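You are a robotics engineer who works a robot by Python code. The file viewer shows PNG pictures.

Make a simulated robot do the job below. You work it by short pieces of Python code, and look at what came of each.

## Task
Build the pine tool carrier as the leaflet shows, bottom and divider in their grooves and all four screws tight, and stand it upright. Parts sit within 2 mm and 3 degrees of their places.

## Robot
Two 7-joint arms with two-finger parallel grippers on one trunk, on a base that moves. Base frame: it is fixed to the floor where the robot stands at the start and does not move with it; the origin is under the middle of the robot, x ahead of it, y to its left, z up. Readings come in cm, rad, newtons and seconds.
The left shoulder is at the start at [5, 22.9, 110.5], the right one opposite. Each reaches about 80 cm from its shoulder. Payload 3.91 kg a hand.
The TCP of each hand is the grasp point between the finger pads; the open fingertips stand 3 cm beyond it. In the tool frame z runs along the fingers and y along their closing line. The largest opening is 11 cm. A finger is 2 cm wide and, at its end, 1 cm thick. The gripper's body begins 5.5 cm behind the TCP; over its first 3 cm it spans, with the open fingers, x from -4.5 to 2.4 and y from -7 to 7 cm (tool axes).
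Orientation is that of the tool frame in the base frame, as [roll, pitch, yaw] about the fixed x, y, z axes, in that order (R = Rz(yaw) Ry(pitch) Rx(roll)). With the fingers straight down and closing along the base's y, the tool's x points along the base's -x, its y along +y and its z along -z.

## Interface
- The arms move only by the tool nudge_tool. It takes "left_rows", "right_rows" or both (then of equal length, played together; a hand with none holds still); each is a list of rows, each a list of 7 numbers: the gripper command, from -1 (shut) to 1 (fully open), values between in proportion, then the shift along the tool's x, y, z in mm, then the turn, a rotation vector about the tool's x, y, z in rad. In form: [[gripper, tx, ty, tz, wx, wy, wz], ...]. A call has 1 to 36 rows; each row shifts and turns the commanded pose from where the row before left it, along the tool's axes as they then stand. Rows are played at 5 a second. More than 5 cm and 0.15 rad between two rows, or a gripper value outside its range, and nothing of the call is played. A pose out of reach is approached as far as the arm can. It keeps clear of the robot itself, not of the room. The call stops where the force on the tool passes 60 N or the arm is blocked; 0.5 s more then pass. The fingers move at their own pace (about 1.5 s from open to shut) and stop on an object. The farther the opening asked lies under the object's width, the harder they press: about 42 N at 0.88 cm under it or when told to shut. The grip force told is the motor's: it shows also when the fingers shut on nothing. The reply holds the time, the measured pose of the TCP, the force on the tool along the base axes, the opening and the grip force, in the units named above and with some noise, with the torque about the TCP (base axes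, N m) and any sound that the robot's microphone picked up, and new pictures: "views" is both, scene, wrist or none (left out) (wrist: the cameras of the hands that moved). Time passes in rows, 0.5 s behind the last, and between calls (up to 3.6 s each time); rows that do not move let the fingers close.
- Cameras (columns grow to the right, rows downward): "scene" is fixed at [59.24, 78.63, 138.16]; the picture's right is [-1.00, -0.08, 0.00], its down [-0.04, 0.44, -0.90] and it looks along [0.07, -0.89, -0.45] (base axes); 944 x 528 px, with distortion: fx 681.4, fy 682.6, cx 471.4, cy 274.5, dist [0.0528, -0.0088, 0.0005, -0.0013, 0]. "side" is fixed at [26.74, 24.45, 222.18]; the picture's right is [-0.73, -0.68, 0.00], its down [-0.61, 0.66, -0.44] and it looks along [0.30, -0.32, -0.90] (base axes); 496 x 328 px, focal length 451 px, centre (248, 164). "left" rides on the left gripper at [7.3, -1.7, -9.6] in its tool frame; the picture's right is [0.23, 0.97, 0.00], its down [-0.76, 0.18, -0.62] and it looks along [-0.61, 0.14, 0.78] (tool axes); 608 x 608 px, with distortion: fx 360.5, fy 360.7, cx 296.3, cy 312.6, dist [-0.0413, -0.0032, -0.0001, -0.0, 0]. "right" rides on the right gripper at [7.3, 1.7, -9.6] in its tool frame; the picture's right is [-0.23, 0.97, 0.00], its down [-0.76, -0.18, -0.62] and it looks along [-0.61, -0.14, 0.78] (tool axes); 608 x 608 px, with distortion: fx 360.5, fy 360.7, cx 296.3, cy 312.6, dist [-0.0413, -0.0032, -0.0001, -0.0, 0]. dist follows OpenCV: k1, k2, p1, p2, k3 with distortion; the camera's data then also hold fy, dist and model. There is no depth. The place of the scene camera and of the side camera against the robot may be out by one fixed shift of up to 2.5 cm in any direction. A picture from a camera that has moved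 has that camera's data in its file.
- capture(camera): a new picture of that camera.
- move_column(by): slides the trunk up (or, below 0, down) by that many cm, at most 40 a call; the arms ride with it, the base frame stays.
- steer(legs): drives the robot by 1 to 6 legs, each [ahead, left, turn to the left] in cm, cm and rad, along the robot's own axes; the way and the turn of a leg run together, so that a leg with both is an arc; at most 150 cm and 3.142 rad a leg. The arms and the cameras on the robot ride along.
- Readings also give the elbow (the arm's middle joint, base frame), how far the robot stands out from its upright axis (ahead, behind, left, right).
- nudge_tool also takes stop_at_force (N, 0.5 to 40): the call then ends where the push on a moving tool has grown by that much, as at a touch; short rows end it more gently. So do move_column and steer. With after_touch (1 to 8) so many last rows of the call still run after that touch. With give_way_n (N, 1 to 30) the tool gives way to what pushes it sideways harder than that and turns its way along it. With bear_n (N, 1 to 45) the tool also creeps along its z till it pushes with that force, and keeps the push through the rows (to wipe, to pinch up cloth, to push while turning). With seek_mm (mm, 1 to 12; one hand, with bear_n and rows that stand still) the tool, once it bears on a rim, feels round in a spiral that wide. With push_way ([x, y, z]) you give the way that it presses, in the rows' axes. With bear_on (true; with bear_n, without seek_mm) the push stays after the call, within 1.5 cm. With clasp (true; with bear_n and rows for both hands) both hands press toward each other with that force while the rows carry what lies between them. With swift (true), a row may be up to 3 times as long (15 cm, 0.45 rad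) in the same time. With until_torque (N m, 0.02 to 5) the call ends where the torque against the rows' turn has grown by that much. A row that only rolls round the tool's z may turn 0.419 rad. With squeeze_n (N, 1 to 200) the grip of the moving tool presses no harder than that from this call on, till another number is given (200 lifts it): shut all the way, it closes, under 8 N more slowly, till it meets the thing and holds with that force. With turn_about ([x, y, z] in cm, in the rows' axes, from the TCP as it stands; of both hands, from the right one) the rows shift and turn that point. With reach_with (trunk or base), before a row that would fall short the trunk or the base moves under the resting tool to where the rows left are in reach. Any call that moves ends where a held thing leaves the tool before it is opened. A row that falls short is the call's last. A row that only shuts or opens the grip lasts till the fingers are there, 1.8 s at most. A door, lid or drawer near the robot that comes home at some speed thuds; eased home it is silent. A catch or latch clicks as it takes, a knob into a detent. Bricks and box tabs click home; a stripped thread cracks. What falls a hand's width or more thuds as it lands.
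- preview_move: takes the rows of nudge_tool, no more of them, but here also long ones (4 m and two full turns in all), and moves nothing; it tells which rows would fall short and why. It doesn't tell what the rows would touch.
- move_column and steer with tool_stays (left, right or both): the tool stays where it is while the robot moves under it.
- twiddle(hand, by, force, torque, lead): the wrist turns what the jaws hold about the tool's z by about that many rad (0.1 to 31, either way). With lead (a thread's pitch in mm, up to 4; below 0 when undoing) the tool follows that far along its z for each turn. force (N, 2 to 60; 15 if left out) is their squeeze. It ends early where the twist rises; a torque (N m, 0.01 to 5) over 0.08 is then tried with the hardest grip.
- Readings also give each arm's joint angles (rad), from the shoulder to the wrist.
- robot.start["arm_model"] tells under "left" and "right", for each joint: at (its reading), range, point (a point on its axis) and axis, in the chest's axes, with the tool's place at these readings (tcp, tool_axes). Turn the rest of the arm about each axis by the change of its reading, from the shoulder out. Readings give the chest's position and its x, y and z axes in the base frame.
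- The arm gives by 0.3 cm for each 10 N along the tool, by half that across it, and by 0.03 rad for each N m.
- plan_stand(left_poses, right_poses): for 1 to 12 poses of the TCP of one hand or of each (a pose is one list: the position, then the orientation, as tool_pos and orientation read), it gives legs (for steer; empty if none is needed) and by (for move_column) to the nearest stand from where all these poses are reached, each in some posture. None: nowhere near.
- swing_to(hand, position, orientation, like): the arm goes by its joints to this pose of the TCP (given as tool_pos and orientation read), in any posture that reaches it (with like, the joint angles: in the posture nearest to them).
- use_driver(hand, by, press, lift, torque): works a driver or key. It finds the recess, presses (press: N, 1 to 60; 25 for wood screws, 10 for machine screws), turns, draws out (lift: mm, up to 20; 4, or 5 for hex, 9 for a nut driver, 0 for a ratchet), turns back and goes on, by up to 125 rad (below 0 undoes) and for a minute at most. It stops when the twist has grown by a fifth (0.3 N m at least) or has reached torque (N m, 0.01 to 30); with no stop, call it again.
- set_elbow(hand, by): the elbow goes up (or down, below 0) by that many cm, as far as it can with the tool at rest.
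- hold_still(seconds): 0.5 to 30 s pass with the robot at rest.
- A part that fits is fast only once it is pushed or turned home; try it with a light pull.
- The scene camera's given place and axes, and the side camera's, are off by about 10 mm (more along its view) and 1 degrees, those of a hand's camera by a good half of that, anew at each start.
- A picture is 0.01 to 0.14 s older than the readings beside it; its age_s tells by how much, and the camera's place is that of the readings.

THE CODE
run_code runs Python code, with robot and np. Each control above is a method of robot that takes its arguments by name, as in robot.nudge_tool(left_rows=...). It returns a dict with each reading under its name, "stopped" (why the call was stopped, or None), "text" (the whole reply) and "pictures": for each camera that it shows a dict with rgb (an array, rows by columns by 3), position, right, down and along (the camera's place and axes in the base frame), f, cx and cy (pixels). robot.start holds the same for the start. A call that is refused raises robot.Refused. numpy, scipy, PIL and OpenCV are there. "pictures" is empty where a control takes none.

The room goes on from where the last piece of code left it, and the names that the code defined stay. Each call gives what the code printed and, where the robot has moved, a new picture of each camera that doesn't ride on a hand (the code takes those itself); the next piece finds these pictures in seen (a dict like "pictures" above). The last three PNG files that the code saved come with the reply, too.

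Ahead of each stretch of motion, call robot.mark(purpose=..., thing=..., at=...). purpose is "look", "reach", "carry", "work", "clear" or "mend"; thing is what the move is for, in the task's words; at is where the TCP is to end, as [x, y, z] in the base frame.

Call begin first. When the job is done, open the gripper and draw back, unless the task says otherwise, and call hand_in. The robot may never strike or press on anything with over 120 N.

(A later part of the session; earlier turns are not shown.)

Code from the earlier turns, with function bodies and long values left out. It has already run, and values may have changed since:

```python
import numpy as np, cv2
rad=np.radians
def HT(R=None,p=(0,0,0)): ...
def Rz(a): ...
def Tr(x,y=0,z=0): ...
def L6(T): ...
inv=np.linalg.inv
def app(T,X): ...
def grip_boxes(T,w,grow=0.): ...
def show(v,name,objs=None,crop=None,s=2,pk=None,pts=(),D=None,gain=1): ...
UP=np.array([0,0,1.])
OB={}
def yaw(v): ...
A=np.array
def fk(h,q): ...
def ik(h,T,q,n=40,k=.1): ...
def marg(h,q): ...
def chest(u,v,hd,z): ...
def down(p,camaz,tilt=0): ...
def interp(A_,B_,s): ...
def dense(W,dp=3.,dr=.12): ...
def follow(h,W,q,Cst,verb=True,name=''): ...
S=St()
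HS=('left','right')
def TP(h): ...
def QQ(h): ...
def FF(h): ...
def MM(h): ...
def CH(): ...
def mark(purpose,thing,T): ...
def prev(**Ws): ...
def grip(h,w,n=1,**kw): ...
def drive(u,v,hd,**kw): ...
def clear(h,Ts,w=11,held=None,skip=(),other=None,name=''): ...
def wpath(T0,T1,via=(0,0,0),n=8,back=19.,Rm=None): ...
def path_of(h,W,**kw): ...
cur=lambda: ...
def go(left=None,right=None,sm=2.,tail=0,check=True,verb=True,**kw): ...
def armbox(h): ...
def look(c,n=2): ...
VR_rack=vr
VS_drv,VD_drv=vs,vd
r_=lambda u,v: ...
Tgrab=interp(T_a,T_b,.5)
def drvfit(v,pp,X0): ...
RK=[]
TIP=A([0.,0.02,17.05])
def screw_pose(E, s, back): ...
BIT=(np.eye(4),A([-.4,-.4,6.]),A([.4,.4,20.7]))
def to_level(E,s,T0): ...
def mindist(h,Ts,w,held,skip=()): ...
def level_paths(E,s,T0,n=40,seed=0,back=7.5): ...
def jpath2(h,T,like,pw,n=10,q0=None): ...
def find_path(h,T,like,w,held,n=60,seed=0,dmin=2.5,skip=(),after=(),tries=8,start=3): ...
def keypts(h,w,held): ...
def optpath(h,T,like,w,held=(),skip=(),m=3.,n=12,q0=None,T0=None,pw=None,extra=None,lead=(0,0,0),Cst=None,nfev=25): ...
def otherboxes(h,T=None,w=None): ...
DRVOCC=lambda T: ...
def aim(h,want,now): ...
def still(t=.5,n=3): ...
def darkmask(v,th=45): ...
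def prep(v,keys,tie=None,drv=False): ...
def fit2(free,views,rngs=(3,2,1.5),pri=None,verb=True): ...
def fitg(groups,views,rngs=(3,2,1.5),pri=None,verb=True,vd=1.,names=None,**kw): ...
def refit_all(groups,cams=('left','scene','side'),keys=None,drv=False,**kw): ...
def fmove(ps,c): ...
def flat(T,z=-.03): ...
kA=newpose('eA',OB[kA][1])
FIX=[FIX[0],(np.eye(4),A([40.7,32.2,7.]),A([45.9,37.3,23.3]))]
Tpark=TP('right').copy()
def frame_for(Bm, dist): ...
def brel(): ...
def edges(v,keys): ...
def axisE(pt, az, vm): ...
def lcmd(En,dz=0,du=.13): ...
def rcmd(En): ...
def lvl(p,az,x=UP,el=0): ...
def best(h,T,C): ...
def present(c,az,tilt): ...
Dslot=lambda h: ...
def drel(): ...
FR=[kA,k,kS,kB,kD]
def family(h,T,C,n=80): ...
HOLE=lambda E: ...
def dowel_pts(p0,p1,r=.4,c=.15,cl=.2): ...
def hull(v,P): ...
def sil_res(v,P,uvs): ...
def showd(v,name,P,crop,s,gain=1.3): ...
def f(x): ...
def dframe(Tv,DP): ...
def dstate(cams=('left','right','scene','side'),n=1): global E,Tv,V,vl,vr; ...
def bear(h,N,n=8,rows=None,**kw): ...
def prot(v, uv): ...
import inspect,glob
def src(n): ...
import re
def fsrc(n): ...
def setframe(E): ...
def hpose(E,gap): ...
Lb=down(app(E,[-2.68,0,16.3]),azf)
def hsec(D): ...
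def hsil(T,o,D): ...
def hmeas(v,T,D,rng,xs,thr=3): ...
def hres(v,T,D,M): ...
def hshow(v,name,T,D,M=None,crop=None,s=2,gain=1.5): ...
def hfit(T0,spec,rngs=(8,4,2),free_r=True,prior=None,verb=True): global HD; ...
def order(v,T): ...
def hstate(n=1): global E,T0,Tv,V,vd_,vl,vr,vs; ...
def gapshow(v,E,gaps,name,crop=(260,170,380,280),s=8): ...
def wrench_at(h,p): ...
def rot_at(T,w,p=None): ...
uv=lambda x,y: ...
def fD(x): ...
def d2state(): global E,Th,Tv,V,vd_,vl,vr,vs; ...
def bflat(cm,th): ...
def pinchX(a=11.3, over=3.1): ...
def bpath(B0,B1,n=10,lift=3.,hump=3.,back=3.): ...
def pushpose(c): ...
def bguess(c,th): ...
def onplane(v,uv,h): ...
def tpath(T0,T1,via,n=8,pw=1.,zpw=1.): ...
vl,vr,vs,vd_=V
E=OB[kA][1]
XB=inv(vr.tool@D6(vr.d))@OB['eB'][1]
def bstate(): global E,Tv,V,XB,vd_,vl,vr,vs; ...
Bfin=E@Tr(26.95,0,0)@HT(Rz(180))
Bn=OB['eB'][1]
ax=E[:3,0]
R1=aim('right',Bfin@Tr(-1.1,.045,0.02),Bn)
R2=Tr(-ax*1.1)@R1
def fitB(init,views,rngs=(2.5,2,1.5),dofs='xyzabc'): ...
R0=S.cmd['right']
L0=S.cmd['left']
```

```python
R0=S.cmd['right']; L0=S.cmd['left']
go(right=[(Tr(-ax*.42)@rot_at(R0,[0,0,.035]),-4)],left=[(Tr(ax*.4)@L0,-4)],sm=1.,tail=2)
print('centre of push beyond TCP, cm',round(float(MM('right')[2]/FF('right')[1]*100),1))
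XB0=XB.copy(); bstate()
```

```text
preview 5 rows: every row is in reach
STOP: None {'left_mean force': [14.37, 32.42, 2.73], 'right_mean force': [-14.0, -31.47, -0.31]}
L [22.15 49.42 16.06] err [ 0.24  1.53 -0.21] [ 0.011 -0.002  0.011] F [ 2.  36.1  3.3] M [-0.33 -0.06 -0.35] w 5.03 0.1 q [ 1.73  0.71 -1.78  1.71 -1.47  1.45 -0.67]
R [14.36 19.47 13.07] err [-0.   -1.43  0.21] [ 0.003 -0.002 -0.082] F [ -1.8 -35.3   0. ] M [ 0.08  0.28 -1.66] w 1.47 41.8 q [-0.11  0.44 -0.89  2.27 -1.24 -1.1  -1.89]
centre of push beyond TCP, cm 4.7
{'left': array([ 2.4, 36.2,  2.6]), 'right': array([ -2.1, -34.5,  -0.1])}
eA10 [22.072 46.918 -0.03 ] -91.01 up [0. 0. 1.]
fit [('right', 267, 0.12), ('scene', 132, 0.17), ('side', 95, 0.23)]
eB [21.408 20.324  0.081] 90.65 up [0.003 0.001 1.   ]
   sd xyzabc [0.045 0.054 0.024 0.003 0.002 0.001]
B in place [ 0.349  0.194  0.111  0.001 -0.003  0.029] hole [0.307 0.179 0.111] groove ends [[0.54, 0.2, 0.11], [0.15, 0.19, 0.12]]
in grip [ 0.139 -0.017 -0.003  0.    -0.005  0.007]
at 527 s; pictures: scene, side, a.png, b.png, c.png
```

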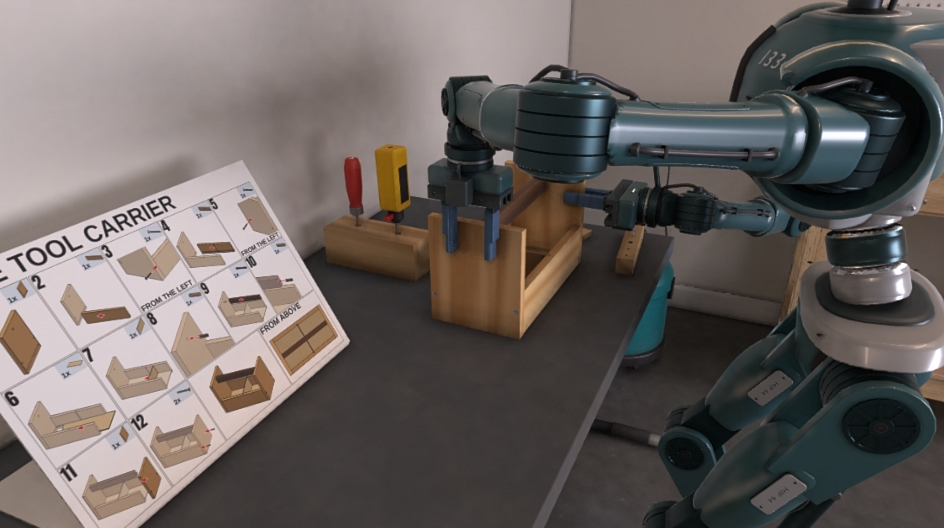

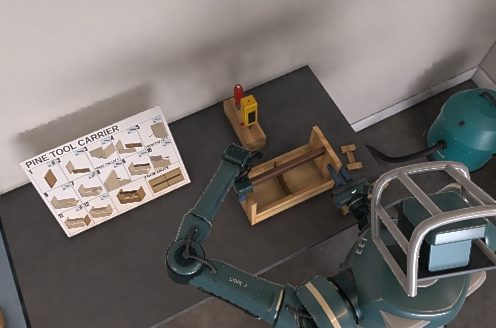

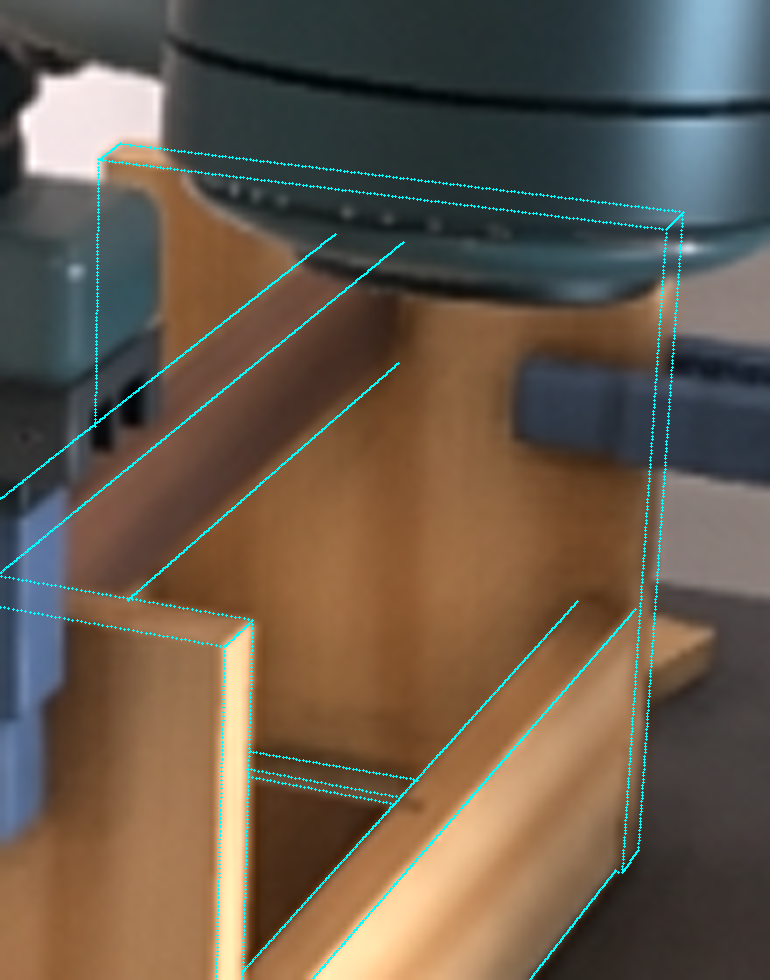

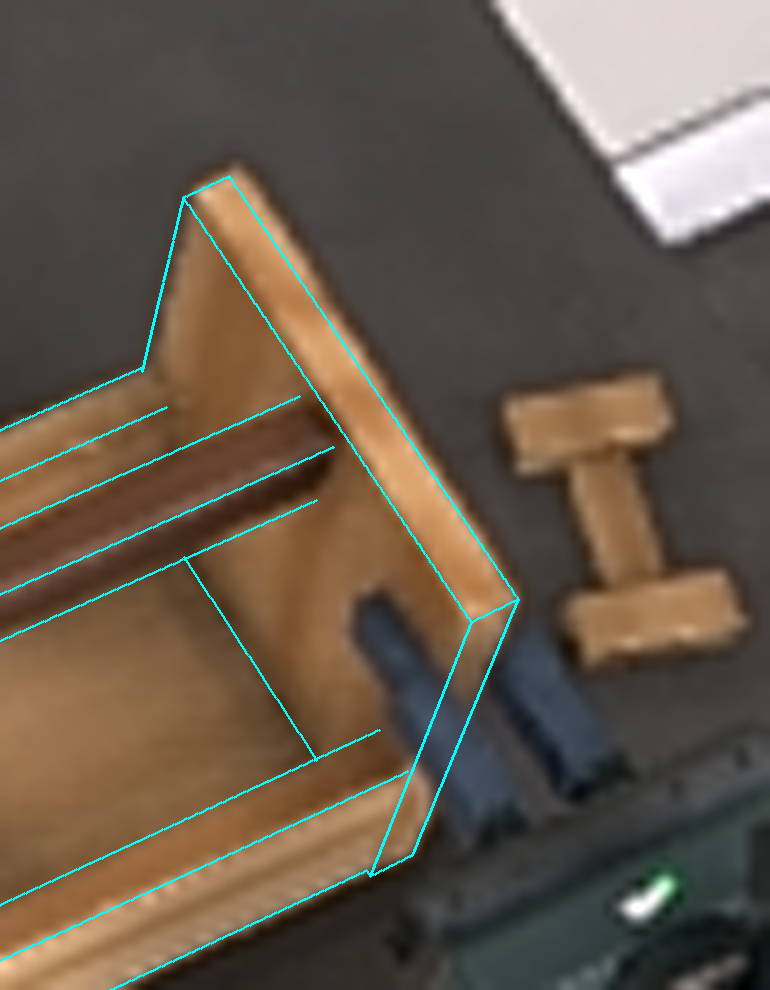

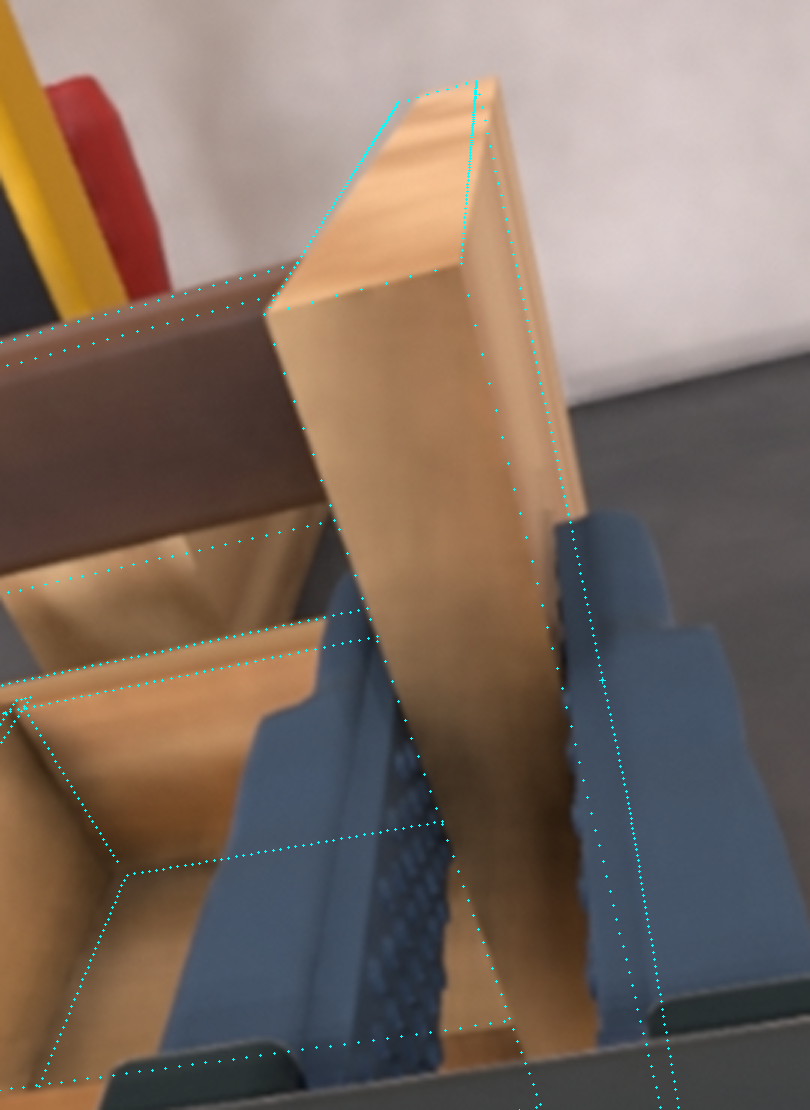

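```python
Bfin=E@Tr(26.95,0,0)@HT(Rz(180)); fitB(Bfin@Tr(-.08,.03,0),[vr,vs,vd_],rngs=(4,2.5,1.5))
show(vd_,'b.png',cur(),crop=(295,110,365,200),s=9,gain=1.3); show(vr,'c.png',cur(),crop=(130,50,400,420),s=2.5,gain=1.2)
print(np.round(Tgrab,2),np.round(Tpark,2),TIP, BIT)
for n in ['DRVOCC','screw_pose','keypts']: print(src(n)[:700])
import os
print([ (f,os.path.getsize(f)) for f in glob.glob('*') if not f.endswith('png')])
```

```text
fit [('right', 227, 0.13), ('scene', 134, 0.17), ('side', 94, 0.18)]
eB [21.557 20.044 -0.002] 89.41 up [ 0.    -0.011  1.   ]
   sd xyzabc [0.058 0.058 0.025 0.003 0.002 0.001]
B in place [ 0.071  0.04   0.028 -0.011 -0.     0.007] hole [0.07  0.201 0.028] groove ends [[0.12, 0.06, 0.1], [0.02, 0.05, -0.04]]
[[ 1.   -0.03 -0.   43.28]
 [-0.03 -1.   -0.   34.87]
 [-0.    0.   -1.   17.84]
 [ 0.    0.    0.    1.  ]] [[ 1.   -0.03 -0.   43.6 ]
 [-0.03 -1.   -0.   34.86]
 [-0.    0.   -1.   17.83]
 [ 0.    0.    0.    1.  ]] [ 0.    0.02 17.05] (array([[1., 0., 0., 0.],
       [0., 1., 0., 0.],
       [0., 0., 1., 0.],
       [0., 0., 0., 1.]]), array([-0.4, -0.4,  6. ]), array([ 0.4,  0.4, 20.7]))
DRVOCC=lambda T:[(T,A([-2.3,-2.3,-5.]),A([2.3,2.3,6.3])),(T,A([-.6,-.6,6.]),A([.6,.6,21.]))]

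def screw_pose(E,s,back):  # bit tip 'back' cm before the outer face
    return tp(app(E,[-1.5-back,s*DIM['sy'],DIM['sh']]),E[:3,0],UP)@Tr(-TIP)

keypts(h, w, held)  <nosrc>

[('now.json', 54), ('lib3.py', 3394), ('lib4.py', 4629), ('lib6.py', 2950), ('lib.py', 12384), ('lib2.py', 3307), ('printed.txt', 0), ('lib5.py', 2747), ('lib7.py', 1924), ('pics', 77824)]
at 527 s; pictures: b.png, c.png
```

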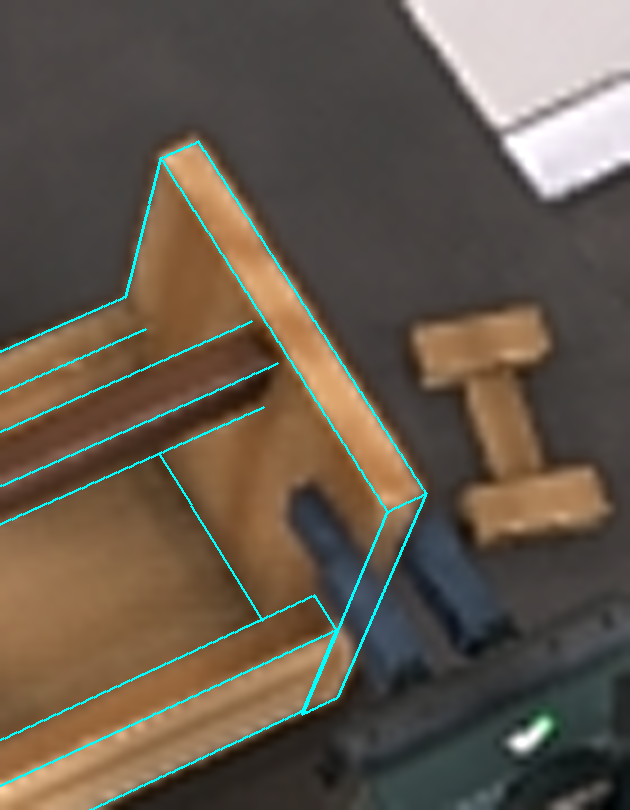

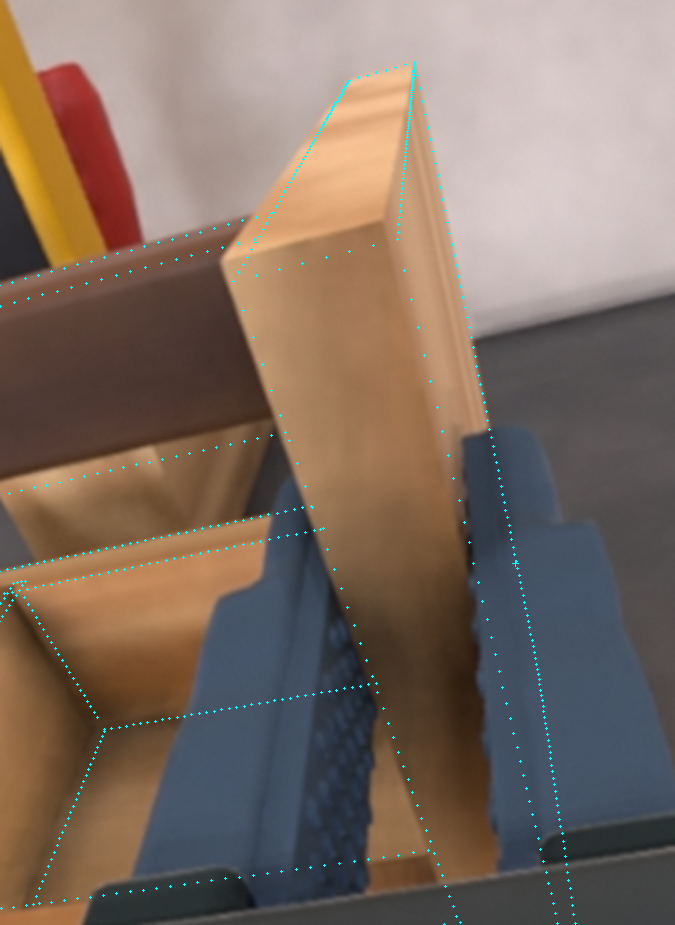

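```python
for i,t in enumerate(S.log):
    if t and ('turned' in t or 'stand' in t.replace('stands out','')):
        print(i,'\n'.join(l for l in t.split('\n') if not re.match(r'(left|right)_(joint|elbow|orient|gripper)|chest|trunk|robot x|stands',l))); print('---')
```

```text
71 clock: 156.5
left_tool_pos: [56.49, 17.88, 107.96]
left_force: [0.2, 0.0, -1.3]
left_mean force: [-0.08, 0.02, -1.44]
left_wrist_torque: [-0.05, 0.1, -0.01]
left_width: 1.46
right_tool_pos: [40.11, -33.96, 104.83]
right_force: [0.6, -0.6, -1.7]
right_mean force: [-0.01, 0.09, -3.34]
right_wrist_torque: [-0.01, 0.03, 0.01]
right_width: 4.18
turned: 0.0
---
92 clock: 202.9
left_tool_pos: [56.78, 17.19, 86.94]
left_force: [6.8, 3.9, 4.5]
left_wrist_torque: [0.14, 0.29, 0.02]
left_width: 1.46
right_tool_pos: [34.55, 5.5, 86.45]
right_force: [-5.3, -1.5, -3.4]
right_wrist_torque: [-0.17, -0.1, -0.01]
right_width: 4.18
turned: 0.0
stopped: the driver has come to a stand: the screw is home, or wants a harder push
---
110 clock: 253.4
left_tool_pos: [62.42, 4.77, 86.93]
left_force: [0.1, 0.2, 3.2]
left_mean force: [0.13, 0.22, 2.94]
left_wrist_torque: [-0.03, 0.03, 0.0]
left_width: 1.5
right_tool_pos: [39.21, -36.86, 105.01]
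right_force: [0.1, 0.1, -3.2]
right_mean force: [0.09, 0.04, -3.34]
right_wrist_torque: [0.04, 0.01, -0.03]
right_width: 4.18
turned: 0.0
---
121 clock: 294.6
left_tool_pos: [62.84, 5.1, 87.01]
left_force: [8.9, 5.4, 4.6]
left_wrist_torque: [0.31, 0.26, -0.1]
left_width: 1.5
right_tool_pos: [40.8, -6.22, 86.64]
right_force: [-6.1, -2.0, -3.3]
right_wrist_torque: [-0.1, -0.14, 0.1]
right_width: 4.18
turned: 0.0
stopped: the driver has come to a stand: the screw is home, or wants a harder push
---
at 527 s; pictures: none, as the robot has not moved
```

```python
OB['eB']=('end',Bfin@Tr(-.05,0,0)); EB=OB['eB'][1]; zc=CH()[2,3]+82.52
Tover=Tr(0,0,10.3)@Tgrab
for st in((-22,28,24),(-22,28,28),(-22,31,24),(-22,34,20)):
    C=chest(*st,zc); print('fetch',st,[round(best('right',T,C)[0],2) for T in(Tgrab,Tover)],'left',round(best('left',Lb,C)[0],2))
def lgrip(E,s): return down(app(E,[-.75,s*6.2,12.45]),yaw(E[:3,1]))
pick=lambda i:down(RK[i]+UP*.55,20)@Tr(-TIP)
def bestlow(T,C):
    b=(-1,None)
    for s in([0.6,1.08,-1.7,2.15,-2.02,-0.7,-0.3],[.6,1,-1.2,1.5,.2,1.2,1.],[.6,1,-1.2,1.5,-.2,1.2,1.3],[.3,1,-.8,1.5,-.2,1.2,1.3]):
        q,er=ik('right',inv(C)@T,A(s),50)
        if er<3e-3 and marg('right',q).min()>b[0]: b=(marg('right',q).min(),q)
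    return b
for st in((-22,15,8),(-22,18,8),(-22,21,8),(-22,18,16),(-22,21,0),(-24,18,0)):
    C=chest(*st,zc); o=[bestlow(screw_pose(EB,s,b),C) for s in(1,-1) for b in(6,-.3)]
    print('screw',st,'pick',[round(best('right',pick(i),C)[0],2) for i in(3,4)],'drive',[round(x[0],2) for x in o],'left',[round(best('left',lgrip(E,s),C)[0],2) for s in(1,-1)],[np.round(x[1],2).tolist() for x in o[::2] if x[1] is not None])
print(np.round(screw_pose(EB,1,6)[:3,3],1),np.round(screw_pose(EB,-1,6)[:3,3],1))
```

```text
fetch (-22, 28, 24) [np.float64(0.37), np.float64(0.24)] left 0.54
fetch (-22, 28, 28) [np.float64(0.51), np.float64(0.38)] left 0.53
fetch (-22, 31, 24) [np.float64(0.48), np.float64(0.37)] left 0.54
fetch (-22, 34, 20) [np.float64(0.45), np.float64(0.33)] left 0.54
screw (-22, 15, 8) pick [np.float64(0.16), np.float64(0.11)] drive [np.float64(0.15), np.float64(0.25), np.float64(0.26), np.float64(0.31)] left [np.float64(0.6), np.float64(0.56)] [[1.29, 1.19, -2.35, 1.64, -2.71, -1.17, 0.4], [1.29, 0.87, -2.31, 1.09, -2.57, -1.4, 0.63]]
screw (-22, 18, 8) pick [np.float64(0.1), np.float64(0.05)] drive [np.float64(0.12), np.float64(0.21), np.float64(0.25), np.float64(0.29)] left [np.float64(0.61), np.float64(0.53)] [[1.29, 1.23, -2.36, 1.58, -2.75, -1.25, 0.44], [1.27, 0.89, -2.32, 1.02, -2.58, -1.49, 0.65]]
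screw (-22, 21, 8) pick [np.float64(0.04), np.float64(0.01)] drive [np.float64(0.09), np.float64(0.16), np.float64(0.25), np.float64(0.26)] left [np.float64(0.61), np.float64(0.52)] [[1.3, 1.26, -2.37, 1.51, -2.77, -1.34, 0.46], [1.23, 0.91, -2.28, 0.93, -2.61, -1.57, 0.68]]
screw (-22, 18, 16) pick [-1, -1] drive [np.float64(0.12), np.float64(0.2), np.float64(0.26), np.float64(0.29)] left [np.float64(0.6), np.float64(0.62)] [[1.23, 1.41, -2.36, 1.63, -2.74, -1.28, 0.36], [1.25, 1.1, -2.3, 1.14, -2.59, -1.47, 0.59]]
screw (-22, 21, 0) pick [np.float64(0.16), np.float64(0.12)] drive [np.float64(0.13), np.float64(0.18), np.float64(0.26), np.float64(0.26)] left [np.float64(0.61), np.float64(0.39)] [[1.37, 1.04, -2.42, 1.43, -2.73, -1.35, 0.5], [1.23, 0.67, -2.3, 0.74, -2.58, -1.63, 0.76]]
screw (-24, 18, 0) pick [np.float64(0.27), np.float64(0.23)] drive [np.float64(0.17), np.float64(0.23), np.float64(0.29), np.float64(0.29)] left [np.float64(0.61), np.float64(0.49)] [[1.36, 0.97, -2.39, 1.43, -2.68, -1.3, 0.51], [1.22, 0.59, -2.28, 0.68, -2.56, -1.59, 0.79]]
[14.4 -4.5  4.6] [27.9 -4.7  4.6]
at 527 s; pictures: none, as the robot has not moved
```

```python
C2=chest(-24,16,0,zc)
for s in(1,-1):
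    for like in([1.3,1.,-2.3,1.4,-2.6,-1.3,.5],[.6,1,-1.2,1.5,.2,1.2,-2.2]):
        for b in(6,-.3):
            q,er=ik('right',inv(C2)@screw_pose(EB,s,b),A(like),60); P=app(C2,fk('right',q)[1]); print(s,b,np.round(q,2),'marg %.2f'%marg('right',q).min(),'elbow',np.round(P[3]))
for az in(20,70,96,160): 
    q,er=ik('right',inv(C2)@down(RK[3]+UP*.55,az)@Tr(-TIP),A([1.6,1.2,-1.9,2.3,-1.8,1.4,1.1-rad(az)]),60); print(az,np.round(q,2),np.round(app(C2,fk('right',q)[1][3])))
for i in(70,71,72,90,91,92,93,119,120,121,122):
    t=S.log[i]; 
    if t: print(i,re.search(r'right_orientation: \S+ \S+ \S+',t).group(0),re.search(r'right_joint angles: \[.*?\]',t).group(0))
```

```text
1 6 [ 1.34  0.96 -2.36  1.47 -2.68 -1.24  0.5 ] marg 0.18 elbow [ -1. -31.  30.]
1 -0.3 [ 1.32  0.87 -2.31  1.55 -2.61 -1.08  0.45] marg 0.25 elbow [  1. -30.  29.]
1 6 [ 0.63  1.06 -1.3   1.47 -0.13  1.17 -2.22] marg 0.78 elbow [ -9. -33.  22.]
1 -0.3 [ 0.65  0.97 -1.32  1.55 -0.15  1.   -2.2 ] marg 0.80 elbow [ -7. -31.  20.]
-1 6 [ 1.24  0.59 -2.29  0.75 -2.54 -1.54  0.77] marg 0.27 elbow [  6. -23.  25.]
-1 -0.3 [ 1.27  0.54 -2.28  0.89 -2.52 -1.37  0.73] marg 0.29 elbow [  7. -21.  26.]
-1 6 [ 0.89  0.65 -1.32  0.75 -0.19  1.47 -2.07] marg 0.53 elbow [  1. -24.  19.]
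-1 -0.3 [ 0.89  0.61 -1.33  0.89 -0.2   1.3  -2.06] marg 0.71 elbow [  2. -23.  19.]
20 [ 1.81  0.49 -1.6   2.2  -1.35  1.52  1.35] [  9. -20.  42.]
70 [ 1.81  0.49 -1.6   2.2  -1.35  1.52  0.48] [  9. -20.  42.]
96 [ 1.81  0.49 -1.6   2.2  -1.35  1.52  0.02] [  9. -20.  42.]
160 [ 1.81  0.49 -1.6   2.2  -1.35  1.52 -1.09] [  9. -20.  42.]
70 right_orientation: [3.137, 0.003, -0.003] right_joint angles: [1.902, 1.047, -1.855, 1.496, -1.412, 1.592, 0.028]
71 right_orientation: [3.137, 0.004, -1.158] right_joint angles: [1.899, 1.038, -1.813, 1.471, -1.407, 1.635, 1.173]
72 right_orientation: [3.137, 0.004, -1.158] right_joint angles: [1.963, 1.007, -1.773, 1.422, -1.381, 1.738, 1.164]
90 right_orientation: [3.088, -1.57, 0.538] right_joint angles: [0.738, 0.988, -2.066, 2.189, -1.656, -0.904, -0.934]
91 right_orientation: [3.088, -1.57, 0.538] right_joint angles: [0.738, 0.988, -2.066, 2.189, -1.656, -0.904, -0.934]
92 right_orientation: [1.293, -1.536, 2.328] right_joint angles: [0.702, 0.88, -1.946, 2.135, -1.546, -0.852, -1.028]
93 right_orientation: [1.25, -1.544, 2.371] right_joint angles: [0.686, 0.935, -1.97, 2.157, -1.614, -0.864, -0.99]
119 right_orientation: [-0.025, -1.568, -2.643] right_joint angles: [0.62, 1.171, -1.62, 1.979, -2.035, -0.665, -0.297]
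120 right_orientation: [-0.064, -1.569, -2.602] right_joint angles: [0.62, 1.171, -1.62, 1.979, -2.035, -0.665, -0.297]
121 right_orientation: [1.296, -1.53, 2.317] right_joint angles: [0.606, 1.052, -1.538, 1.93, -1.965, -0.585, -0.398]
122 right_orientation: [1.353, -1.539, 2.26] right_joint angles: [0.553, 1.26, -1.611, 1.998, -2.124, -0.737, -0.272]
at 527 s; pictures: none, as the robot has not moved
```

```python
R0=S.cmd['right']; L0=S.cmd['left']
Ru=Tr(ax*1.45)@rot_at(R0,[0,0,-.085]); Rp_=Tr(ax*.45)@Ru
mark('work','end B',Rp_)
go(right=[(Ru,-5),(Rp_,-3)],left=[(Tr(-ax*1.55)@L0,-5),(Tr(-ax*1.7)@L0,-3)],sm=1.,tail=2)
mark('clear','end B',Rp_)
grip('right',4.2)
V=[look(c,3) for c in('left','right','scene','side')]; vl,vr,vs,vd_=V
for v in V: prep(v,['eB','han']+FR)
fitg([(FR+['han','eB'],'xyc')],V,rngs=(8,5,3,1.5),names=FR); E=OB[kA][1]; Bfin=E@Tr(26.95,0,0)@HT(Rz(180))
fitB(Bfin@Tr(-.08,.03,0),[vr,vs,vd_],rngs=(4,2.5,1.5))
show(vd_,'b.png',cur(),crop=(295,110,365,200),s=9,gain=1.3); show(vr,'c.png',cur(),crop=(130,50,400,420),s=2.5,gain=1.2)
```

```text
preview 9 rows: every row is in reach
STOP: None {'left_mean force': [-0.14, -0.14, 0.45], 'right_mean force': [1.0, 2.67, -0.65]}
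L [21.93 49.89 15.96] err [ 0.    0.29 -0.31] [0.004 0.003 0.008] F [ 0.1 -0.2 -0.4] M [ 0.01 -0.01 -0.01] w 5.03 0.1 q [ 1.73  0.72 -1.78  1.71 -1.47  1.45 -0.68]
R [14.33 18.9  12.86] err [-0.  -0.1  0. ] [ 0.003 -0.002  0.   ] F [ 0.5  2.9 -1.3] M [-0.05 -0.03  0.1 ] w 1.45 42.1 q [-0.12  0.45 -0.88  2.28 -1.24 -1.09 -1.88]
STOP: None {'left_mean force': [0.05, -0.39, -0.21], 'right_mean force': [0.33, 0.54, -0.32]}
R [14.13 18.76 12.85] err [-0.21 -0.24 -0.01] [ 0.003 -0.004 -0.005] F [ 0.3 -0.2  0.3] M [-0.01  0.01  0.  ] w 4.17 0.0 q [-0.13  0.44 -0.88  2.28 -1.24 -1.1  -1.88]
fit [('left', 517, 0.1), ('right', 146, 0.16), ('scene', 152, 0.29), ('side', 85, 0.17)]
eA10 [21.592 46.653 -0.03 ] -90.25 up [0. 0. 1.]
   sd xyc [0.017 0.031 0.001]
fit [('right', 350, 0.1), ('scene', 137, 0.3), ('side', 101, 0.15)]
eB [21.393 19.615 -0.04 ] 89.94 up [ 0.001 -0.     1.   ]
   sd xyzabc [0.044 0.029 0.022 0.001 0.001 0.001]
B in place [-0.088  0.079 -0.01  -0.    -0.001  0.003] hole [-0.101  0.08  -0.01 ] groove ends [[-0.07, 0.08, -0.01], [-0.11, 0.08, -0.01]]
at 530 s; pictures: scene, side, b.png, c.png
```

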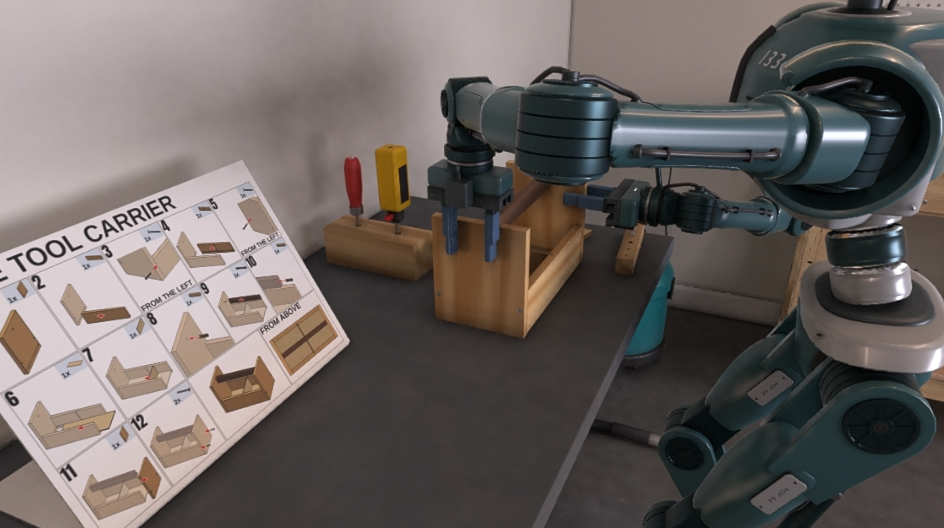

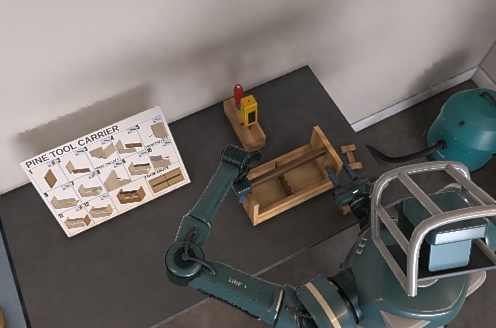

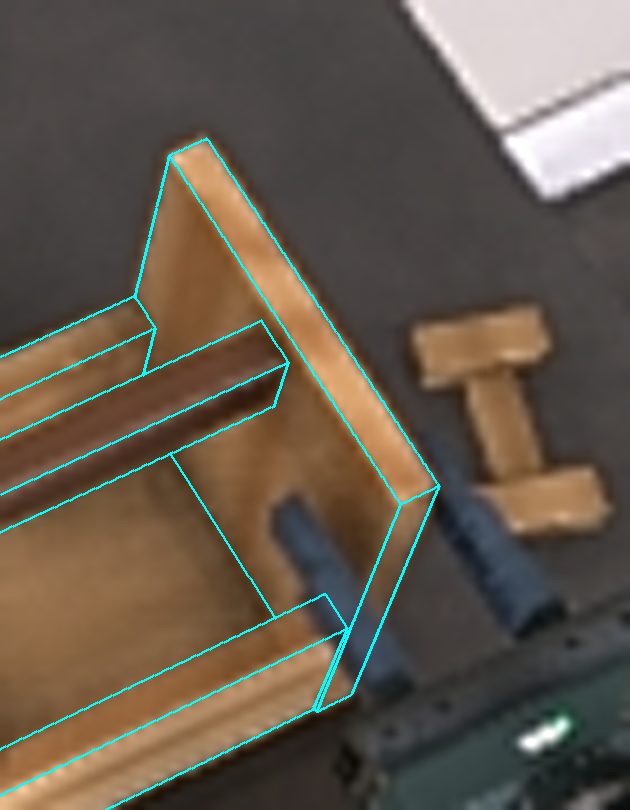

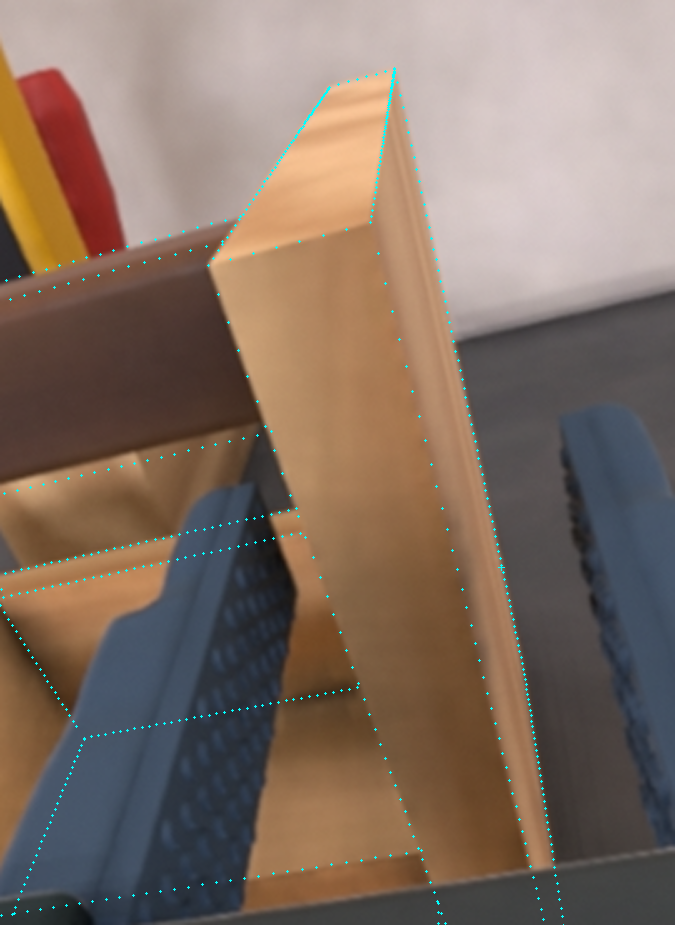

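```python
RELEB=inv(E)@OB['eB'][1]; ThE=inv(E)@OB['han'][1]
Cn=CH(); Cf=chest(-22,30,25,Cn[2,3]+82.52); Cn0=chest(Cn[0,3],Cn[1,3],yaw(Cn[:3,0]),Cn[2,3]+82.52)
Tover=Tr(.15,0,10.6)@Tgrab; Tride=Cn0@inv(Cf)@Tover; print(Tride.round(2)); print(FIX[1])
R0=S.cmd['right']; Rup=Tr(0,0,7.6)@R0
Wo=optpath('right',Tride,[1.6,.5,-1.7,1.0,-1.4,1.4,1.5],6.6,m=3.,T0=Rup,extra=otherboxes('left'),lead=(0,0,3),n=12)
for T in Wo: print(np.round(T[:3,3],1),np.round(T[:3,2],2),np.round(T[:3,0],2))
clear('right',dense([Rup]+Wo),w=6.6,other=([TP('left')],5))
Q=follow('right',[R0,Rup]+Wo,QQ('right'),CH())
W=[(Rup,2.5)]+[(T,4.,6.6) for T in Wo]
prev(right=W)
Wd=wpath(Rup,Tride,via=(0,-3,3),n=10); clear('right',dense([Rup]+Wd),w=6.6); Q=follow('right',[R0,Rup]+Wd,QQ('right'),CH()); prev(right=[Rup]+Wd)
```

```text
[[ 0.92 -0.39 -0.   38.45]
 [-0.39 -0.92 -0.    9.07]
 [-0.    0.   -1.   28.44]
 [ 0.    0.    0.    1.  ]]
(array([[1., 0., 0., 0.],
       [0., 1., 0., 0.],
       [0., 0., 1., 0.],
       [0., 0., 0., 1.]]), array([40.7, 32.2,  7. ]), array([45.9, 37.3, 23.3]))
opt cost 30.85 q1 [ 1.83  0.4  -1.68  0.8  -1.4   1.73  0.88]
[16.5 24.3 23.5] [0.97 0.17 0.17] [-0.17 -0.02  0.99]
[17.6 29.2 25.4] [0.89 0.35 0.29] [-0.28 -0.07  0.96]
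[18.4 33.1 25.1] [0.78 0.53 0.33] [-0.32 -0.1   0.94]
[19.4 35.8 22.2] [0.66 0.71 0.26] [-0.26 -0.11  0.96]
[20.6 36.9 16.7] [0.5  0.87 0.07] [-0.1  -0.02  0.99]
[21.4 36.9 13.4] [ 0.29  0.94 -0.19] [-0.04  0.21  0.98]
[26.4 36.5 10.2] [ 0.23  0.87 -0.44] [0.15 0.41 0.9 ]
[31.7 34.8 12.7] [ 0.19  0.73 -0.66] [0.42 0.55 0.73]
[34.7 30.6 15.8] [ 0.15  0.54 -0.83] [0.68 0.55 0.49]
[36.8 24.7 19.4] [ 0.12  0.35 -0.93] [0.89 0.38 0.25]
[38.1 17.5 23.7] [ 0.07  0.15 -0.99] [1.   0.06 0.08]
[38.4  9.1 28.4] [-0. -0. -1.] [ 0.92 -0.39 -0.  ]
clear right  [('body', 'han', -0.9, 14), ('fing', 'han', -0.8, 12), ('body', 'eB', -0.7, 17), ('body', 'sB', 0.9, 18), ('fing', 'sB', 1.1, 18)]
 right err 0.001 jump 0.32 marg [1.03 0.69 0.32 0.04 1.62 0.34 0.81] q [ 1.9   0.38 -1.87  0.8  -1.24  1.67  0.86] elbow [11. -2. 44.]
preview 34 rows: every row is in reach
clear right  [('body', 'eB', 1.1, 3), ('fing', 'eB', 2.4, 2), ('fing', 'han', 3.4, 1), ('body', 'han', 5.1, 5)]
 right err 0.001 jump 0.20 marg [1.03 0.79 0.94 0.03 1.17 0.25 0.67] q [ 1.8   0.4  -1.62  0.8   1.7  -1.75 -2.26] elbow [11. -3. 42.]
preview 16 rows: every row is in reach
at 530 s; pictures: scene, side
```

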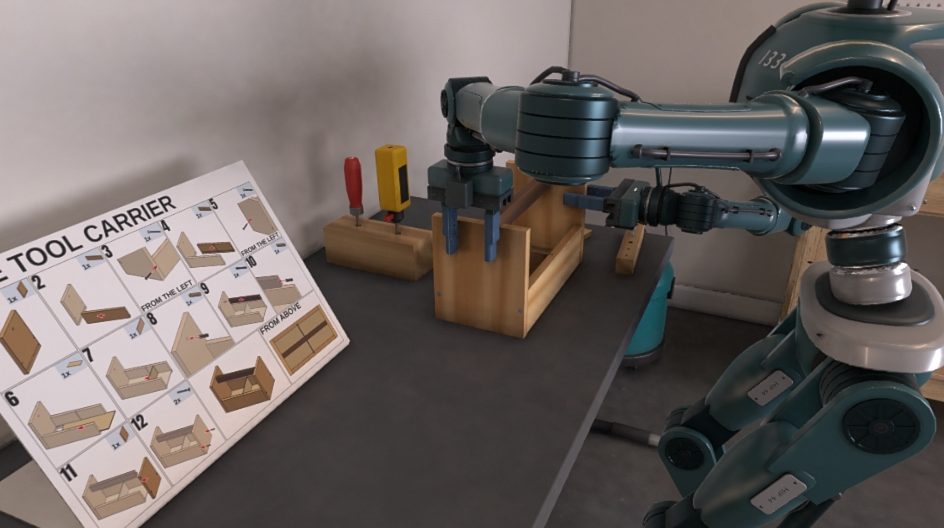

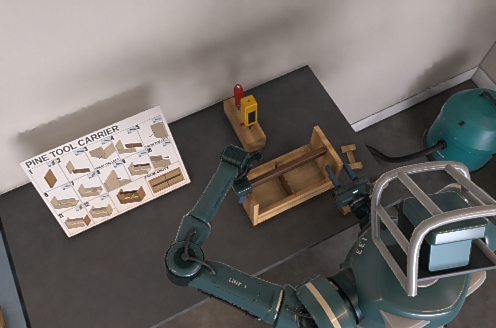

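```python
res=[]
for pw in([.6,1,.6,.6,1,1.5,1.3],[.5,.7,.5,.7,1,2,1.],[.7,1,.7,.5,1,1.2,1.]):
    Wo=optpath('right',Tride,[1.6,.5,-1.7,1.0,-1.4,1.4,1.5],5.,m=3.5,T0=Rup,extra=otherboxes('left'),lead=(0,0,3),n=12,pw=pw,nfev=60)
    res.append(Wo); print([np.round(T[:3,3]).tolist() for T in Wo]); clear('right',dense([Rup]+Wo)[2:],w=6.6,other=([TP('left')],5))
```

```text
opt cost 3.65 q1 [ 1.83  0.4  -1.68  0.8  -1.4   1.73  0.88]
[[18.0, 22.0, 25.0], [21.0, 25.0, 28.0], [24.0, 26.0, 31.0], [27.0, 27.0, 32.0], [30.0, 27.0, 33.0], [32.0, 26.0, 33.0], [34.0, 24.0, 33.0], [36.0, 22.0, 32.0], [37.0, 19.0, 31.0], [38.0, 16.0, 30.0], [39.0, 13.0, 29.0], [38.0, 9.0, 28.0]]
clear right  [('body', 'eB', 1.0, 1), ('fing', 'eB', 3.9, 0), ('body', 'han', 4.5, 4), ('fing', 'han', 6.0, 0)]
opt cost 3.65 q1 [ 1.83  0.4  -1.68  0.8  -1.4   1.73  0.88]
[[18.0, 22.0, 25.0], [21.0, 25.0, 28.0], [24.0, 26.0, 31.0], [27.0, 27.0, 32.0], [30.0, 27.0, 33.0], [32.0, 26.0, 33.0], [34.0, 24.0, 33.0], [36.0, 22.0, 32.0], [37.0, 19.0, 31.0], [38.0, 16.0, 30.0], [39.0, 13.0, 29.0], [38.0, 9.0, 28.0]]
clear right  [('body', 'eB', 1.0, 1), ('fing', 'eB', 3.9, 0), ('body', 'han', 4.5, 4), ('fing', 'han', 6.0, 0)]
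opt cost 53.97 q1 [ 1.83  0.4  -1.68  0.8  -1.4   1.73  0.88]
[[20.0, 25.0, 21.0], [26.0, 32.0, 17.0], [28.0, 34.0, 16.0], [31.0, 36.0, 19.0], [34.0, 36.0, 24.0], [36.0, 35.0, 28.0], [38.0, 32.0, 30.0], [39.0, 29.0, 30.0], [39.0, 25.0, 30.0], [39.0, 20.0, 30.0], [39.0, 15.0, 29.0], [38.0, 9.0, 28.0]]
clear right  [('fing', 'han', -0.9, 6), ('body', 'han', -0.9, 12), ('body', 'eB', -0.7, 9), ('body', 'sA', 1.0, 9), ('body', 'div', 1.0, 9)]
at 530 s; pictures: none, as the robot has not moved
```

```python
Rup=Tr(0,0,7.2)@R0; Wo=res[0]
W=[(Rup,2.5),(Tr(-1.2,-.4,.6)@interp(Rup,Wo[0],.6),3.)]+[(Tr(0,0,.8*(1-i/11))@T,4.,6.6) for i,T in enumerate(Wo)]
Ts=path_of('right',W); clear('right',Ts[4:],w=6.6,other=([TP('left')],5))
mark('reach','driver',Tover)
go(right=W)
```

```text
clear right  [('body', 'eB', 1.6, 2), ('fing', 'eB', 2.6, 0), ('fing', 'han', 4.2, 0), ('body', 'han', 5.2, 4)]
preview 32 rows: every row is in reach
R [38.29  8.73 28.4 ] err [-0.16 -0.34 -0.05] [ 0.008 -0.003 -0.009] F [-0.8  0.8  0. ] M [0.04 0.04 0.01] w 6.58 0.0 q [ 2.03  0.34 -2.23  0.82 -0.92  1.54  0.8 ]
at 537 s; pictures: scene, side
```

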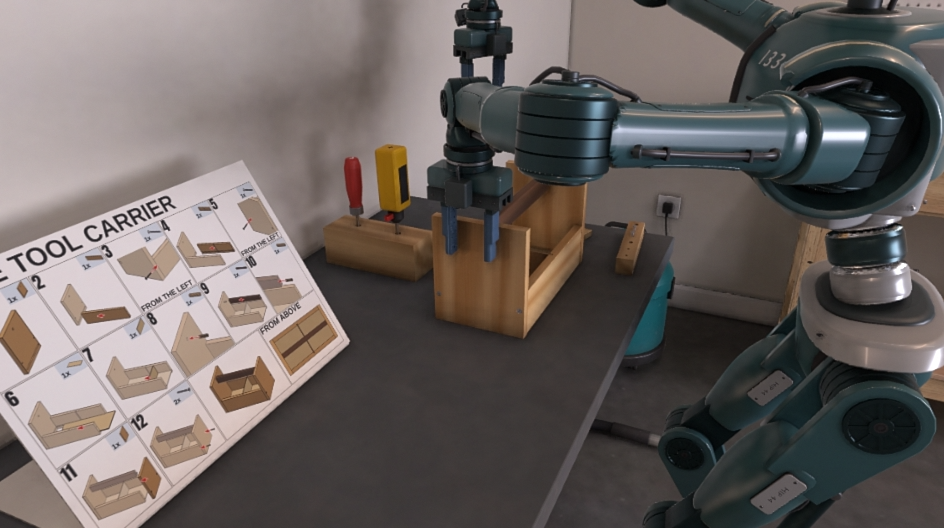

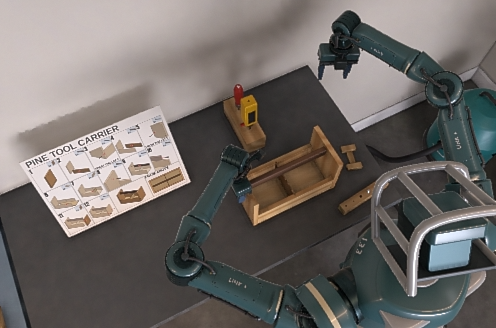

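```python
drive(-22,30,25,tool_stays='left')
for h in HS: S.cmd[h]=TP(h)
still(.5,2)
vr=look('right',3); vs=look('scene',2); vd_=look('side',2)
print(np.round(TP('right'),3))
ptsd=[app(Tgrab,[x,y,-5.]) for x in(-2.1,2.1) for y in(-2.1,2.1)]
show(vr,'a.png',s=1.5,pts=ptsd,gain=1.2); show(vs,'b.png',crop=(330,110,450,260),s=6,pts=ptsd+[app(Tgrab,[0,0,10.7])]); show(VR_rack,'c.png',s=1); print(np.round(VS_drv.T[:3,3],1))
```

```text
L [22.03 49.84 16.05]  F [ 0.3 -1.   0. ] M [-0.01 -0.   -0.01] w 5.03 0.0 q [ 1.68  0.18 -1.72  1.4  -1.44  1.46 -0.81]
R [43.41 34.83 28.38]  F [ 0.4 -0.1 -0.2] M [ 0.    0.02 -0.02] w 6.58 0.2 q [ 2.03  0.34 -2.23  0.82 -0.92  1.54  0.8 ]
chest [-21.95  30.03  35.18] 25.15
{'left': array([ 0.1, -0.1, -0.2]), 'right': array([-0. , -0.3, -0. ])}
[[ 0.999 -0.036 -0.003 43.429]
 [-0.036 -0.999  0.004 34.814]
 [-0.003 -0.004 -1.    28.37 ]
 [ 0.     0.     0.     1.   ]]
[-16.2 130.8  55.1]
at 542 s; pictures: scene, side, a.png, b.png, c.png
```

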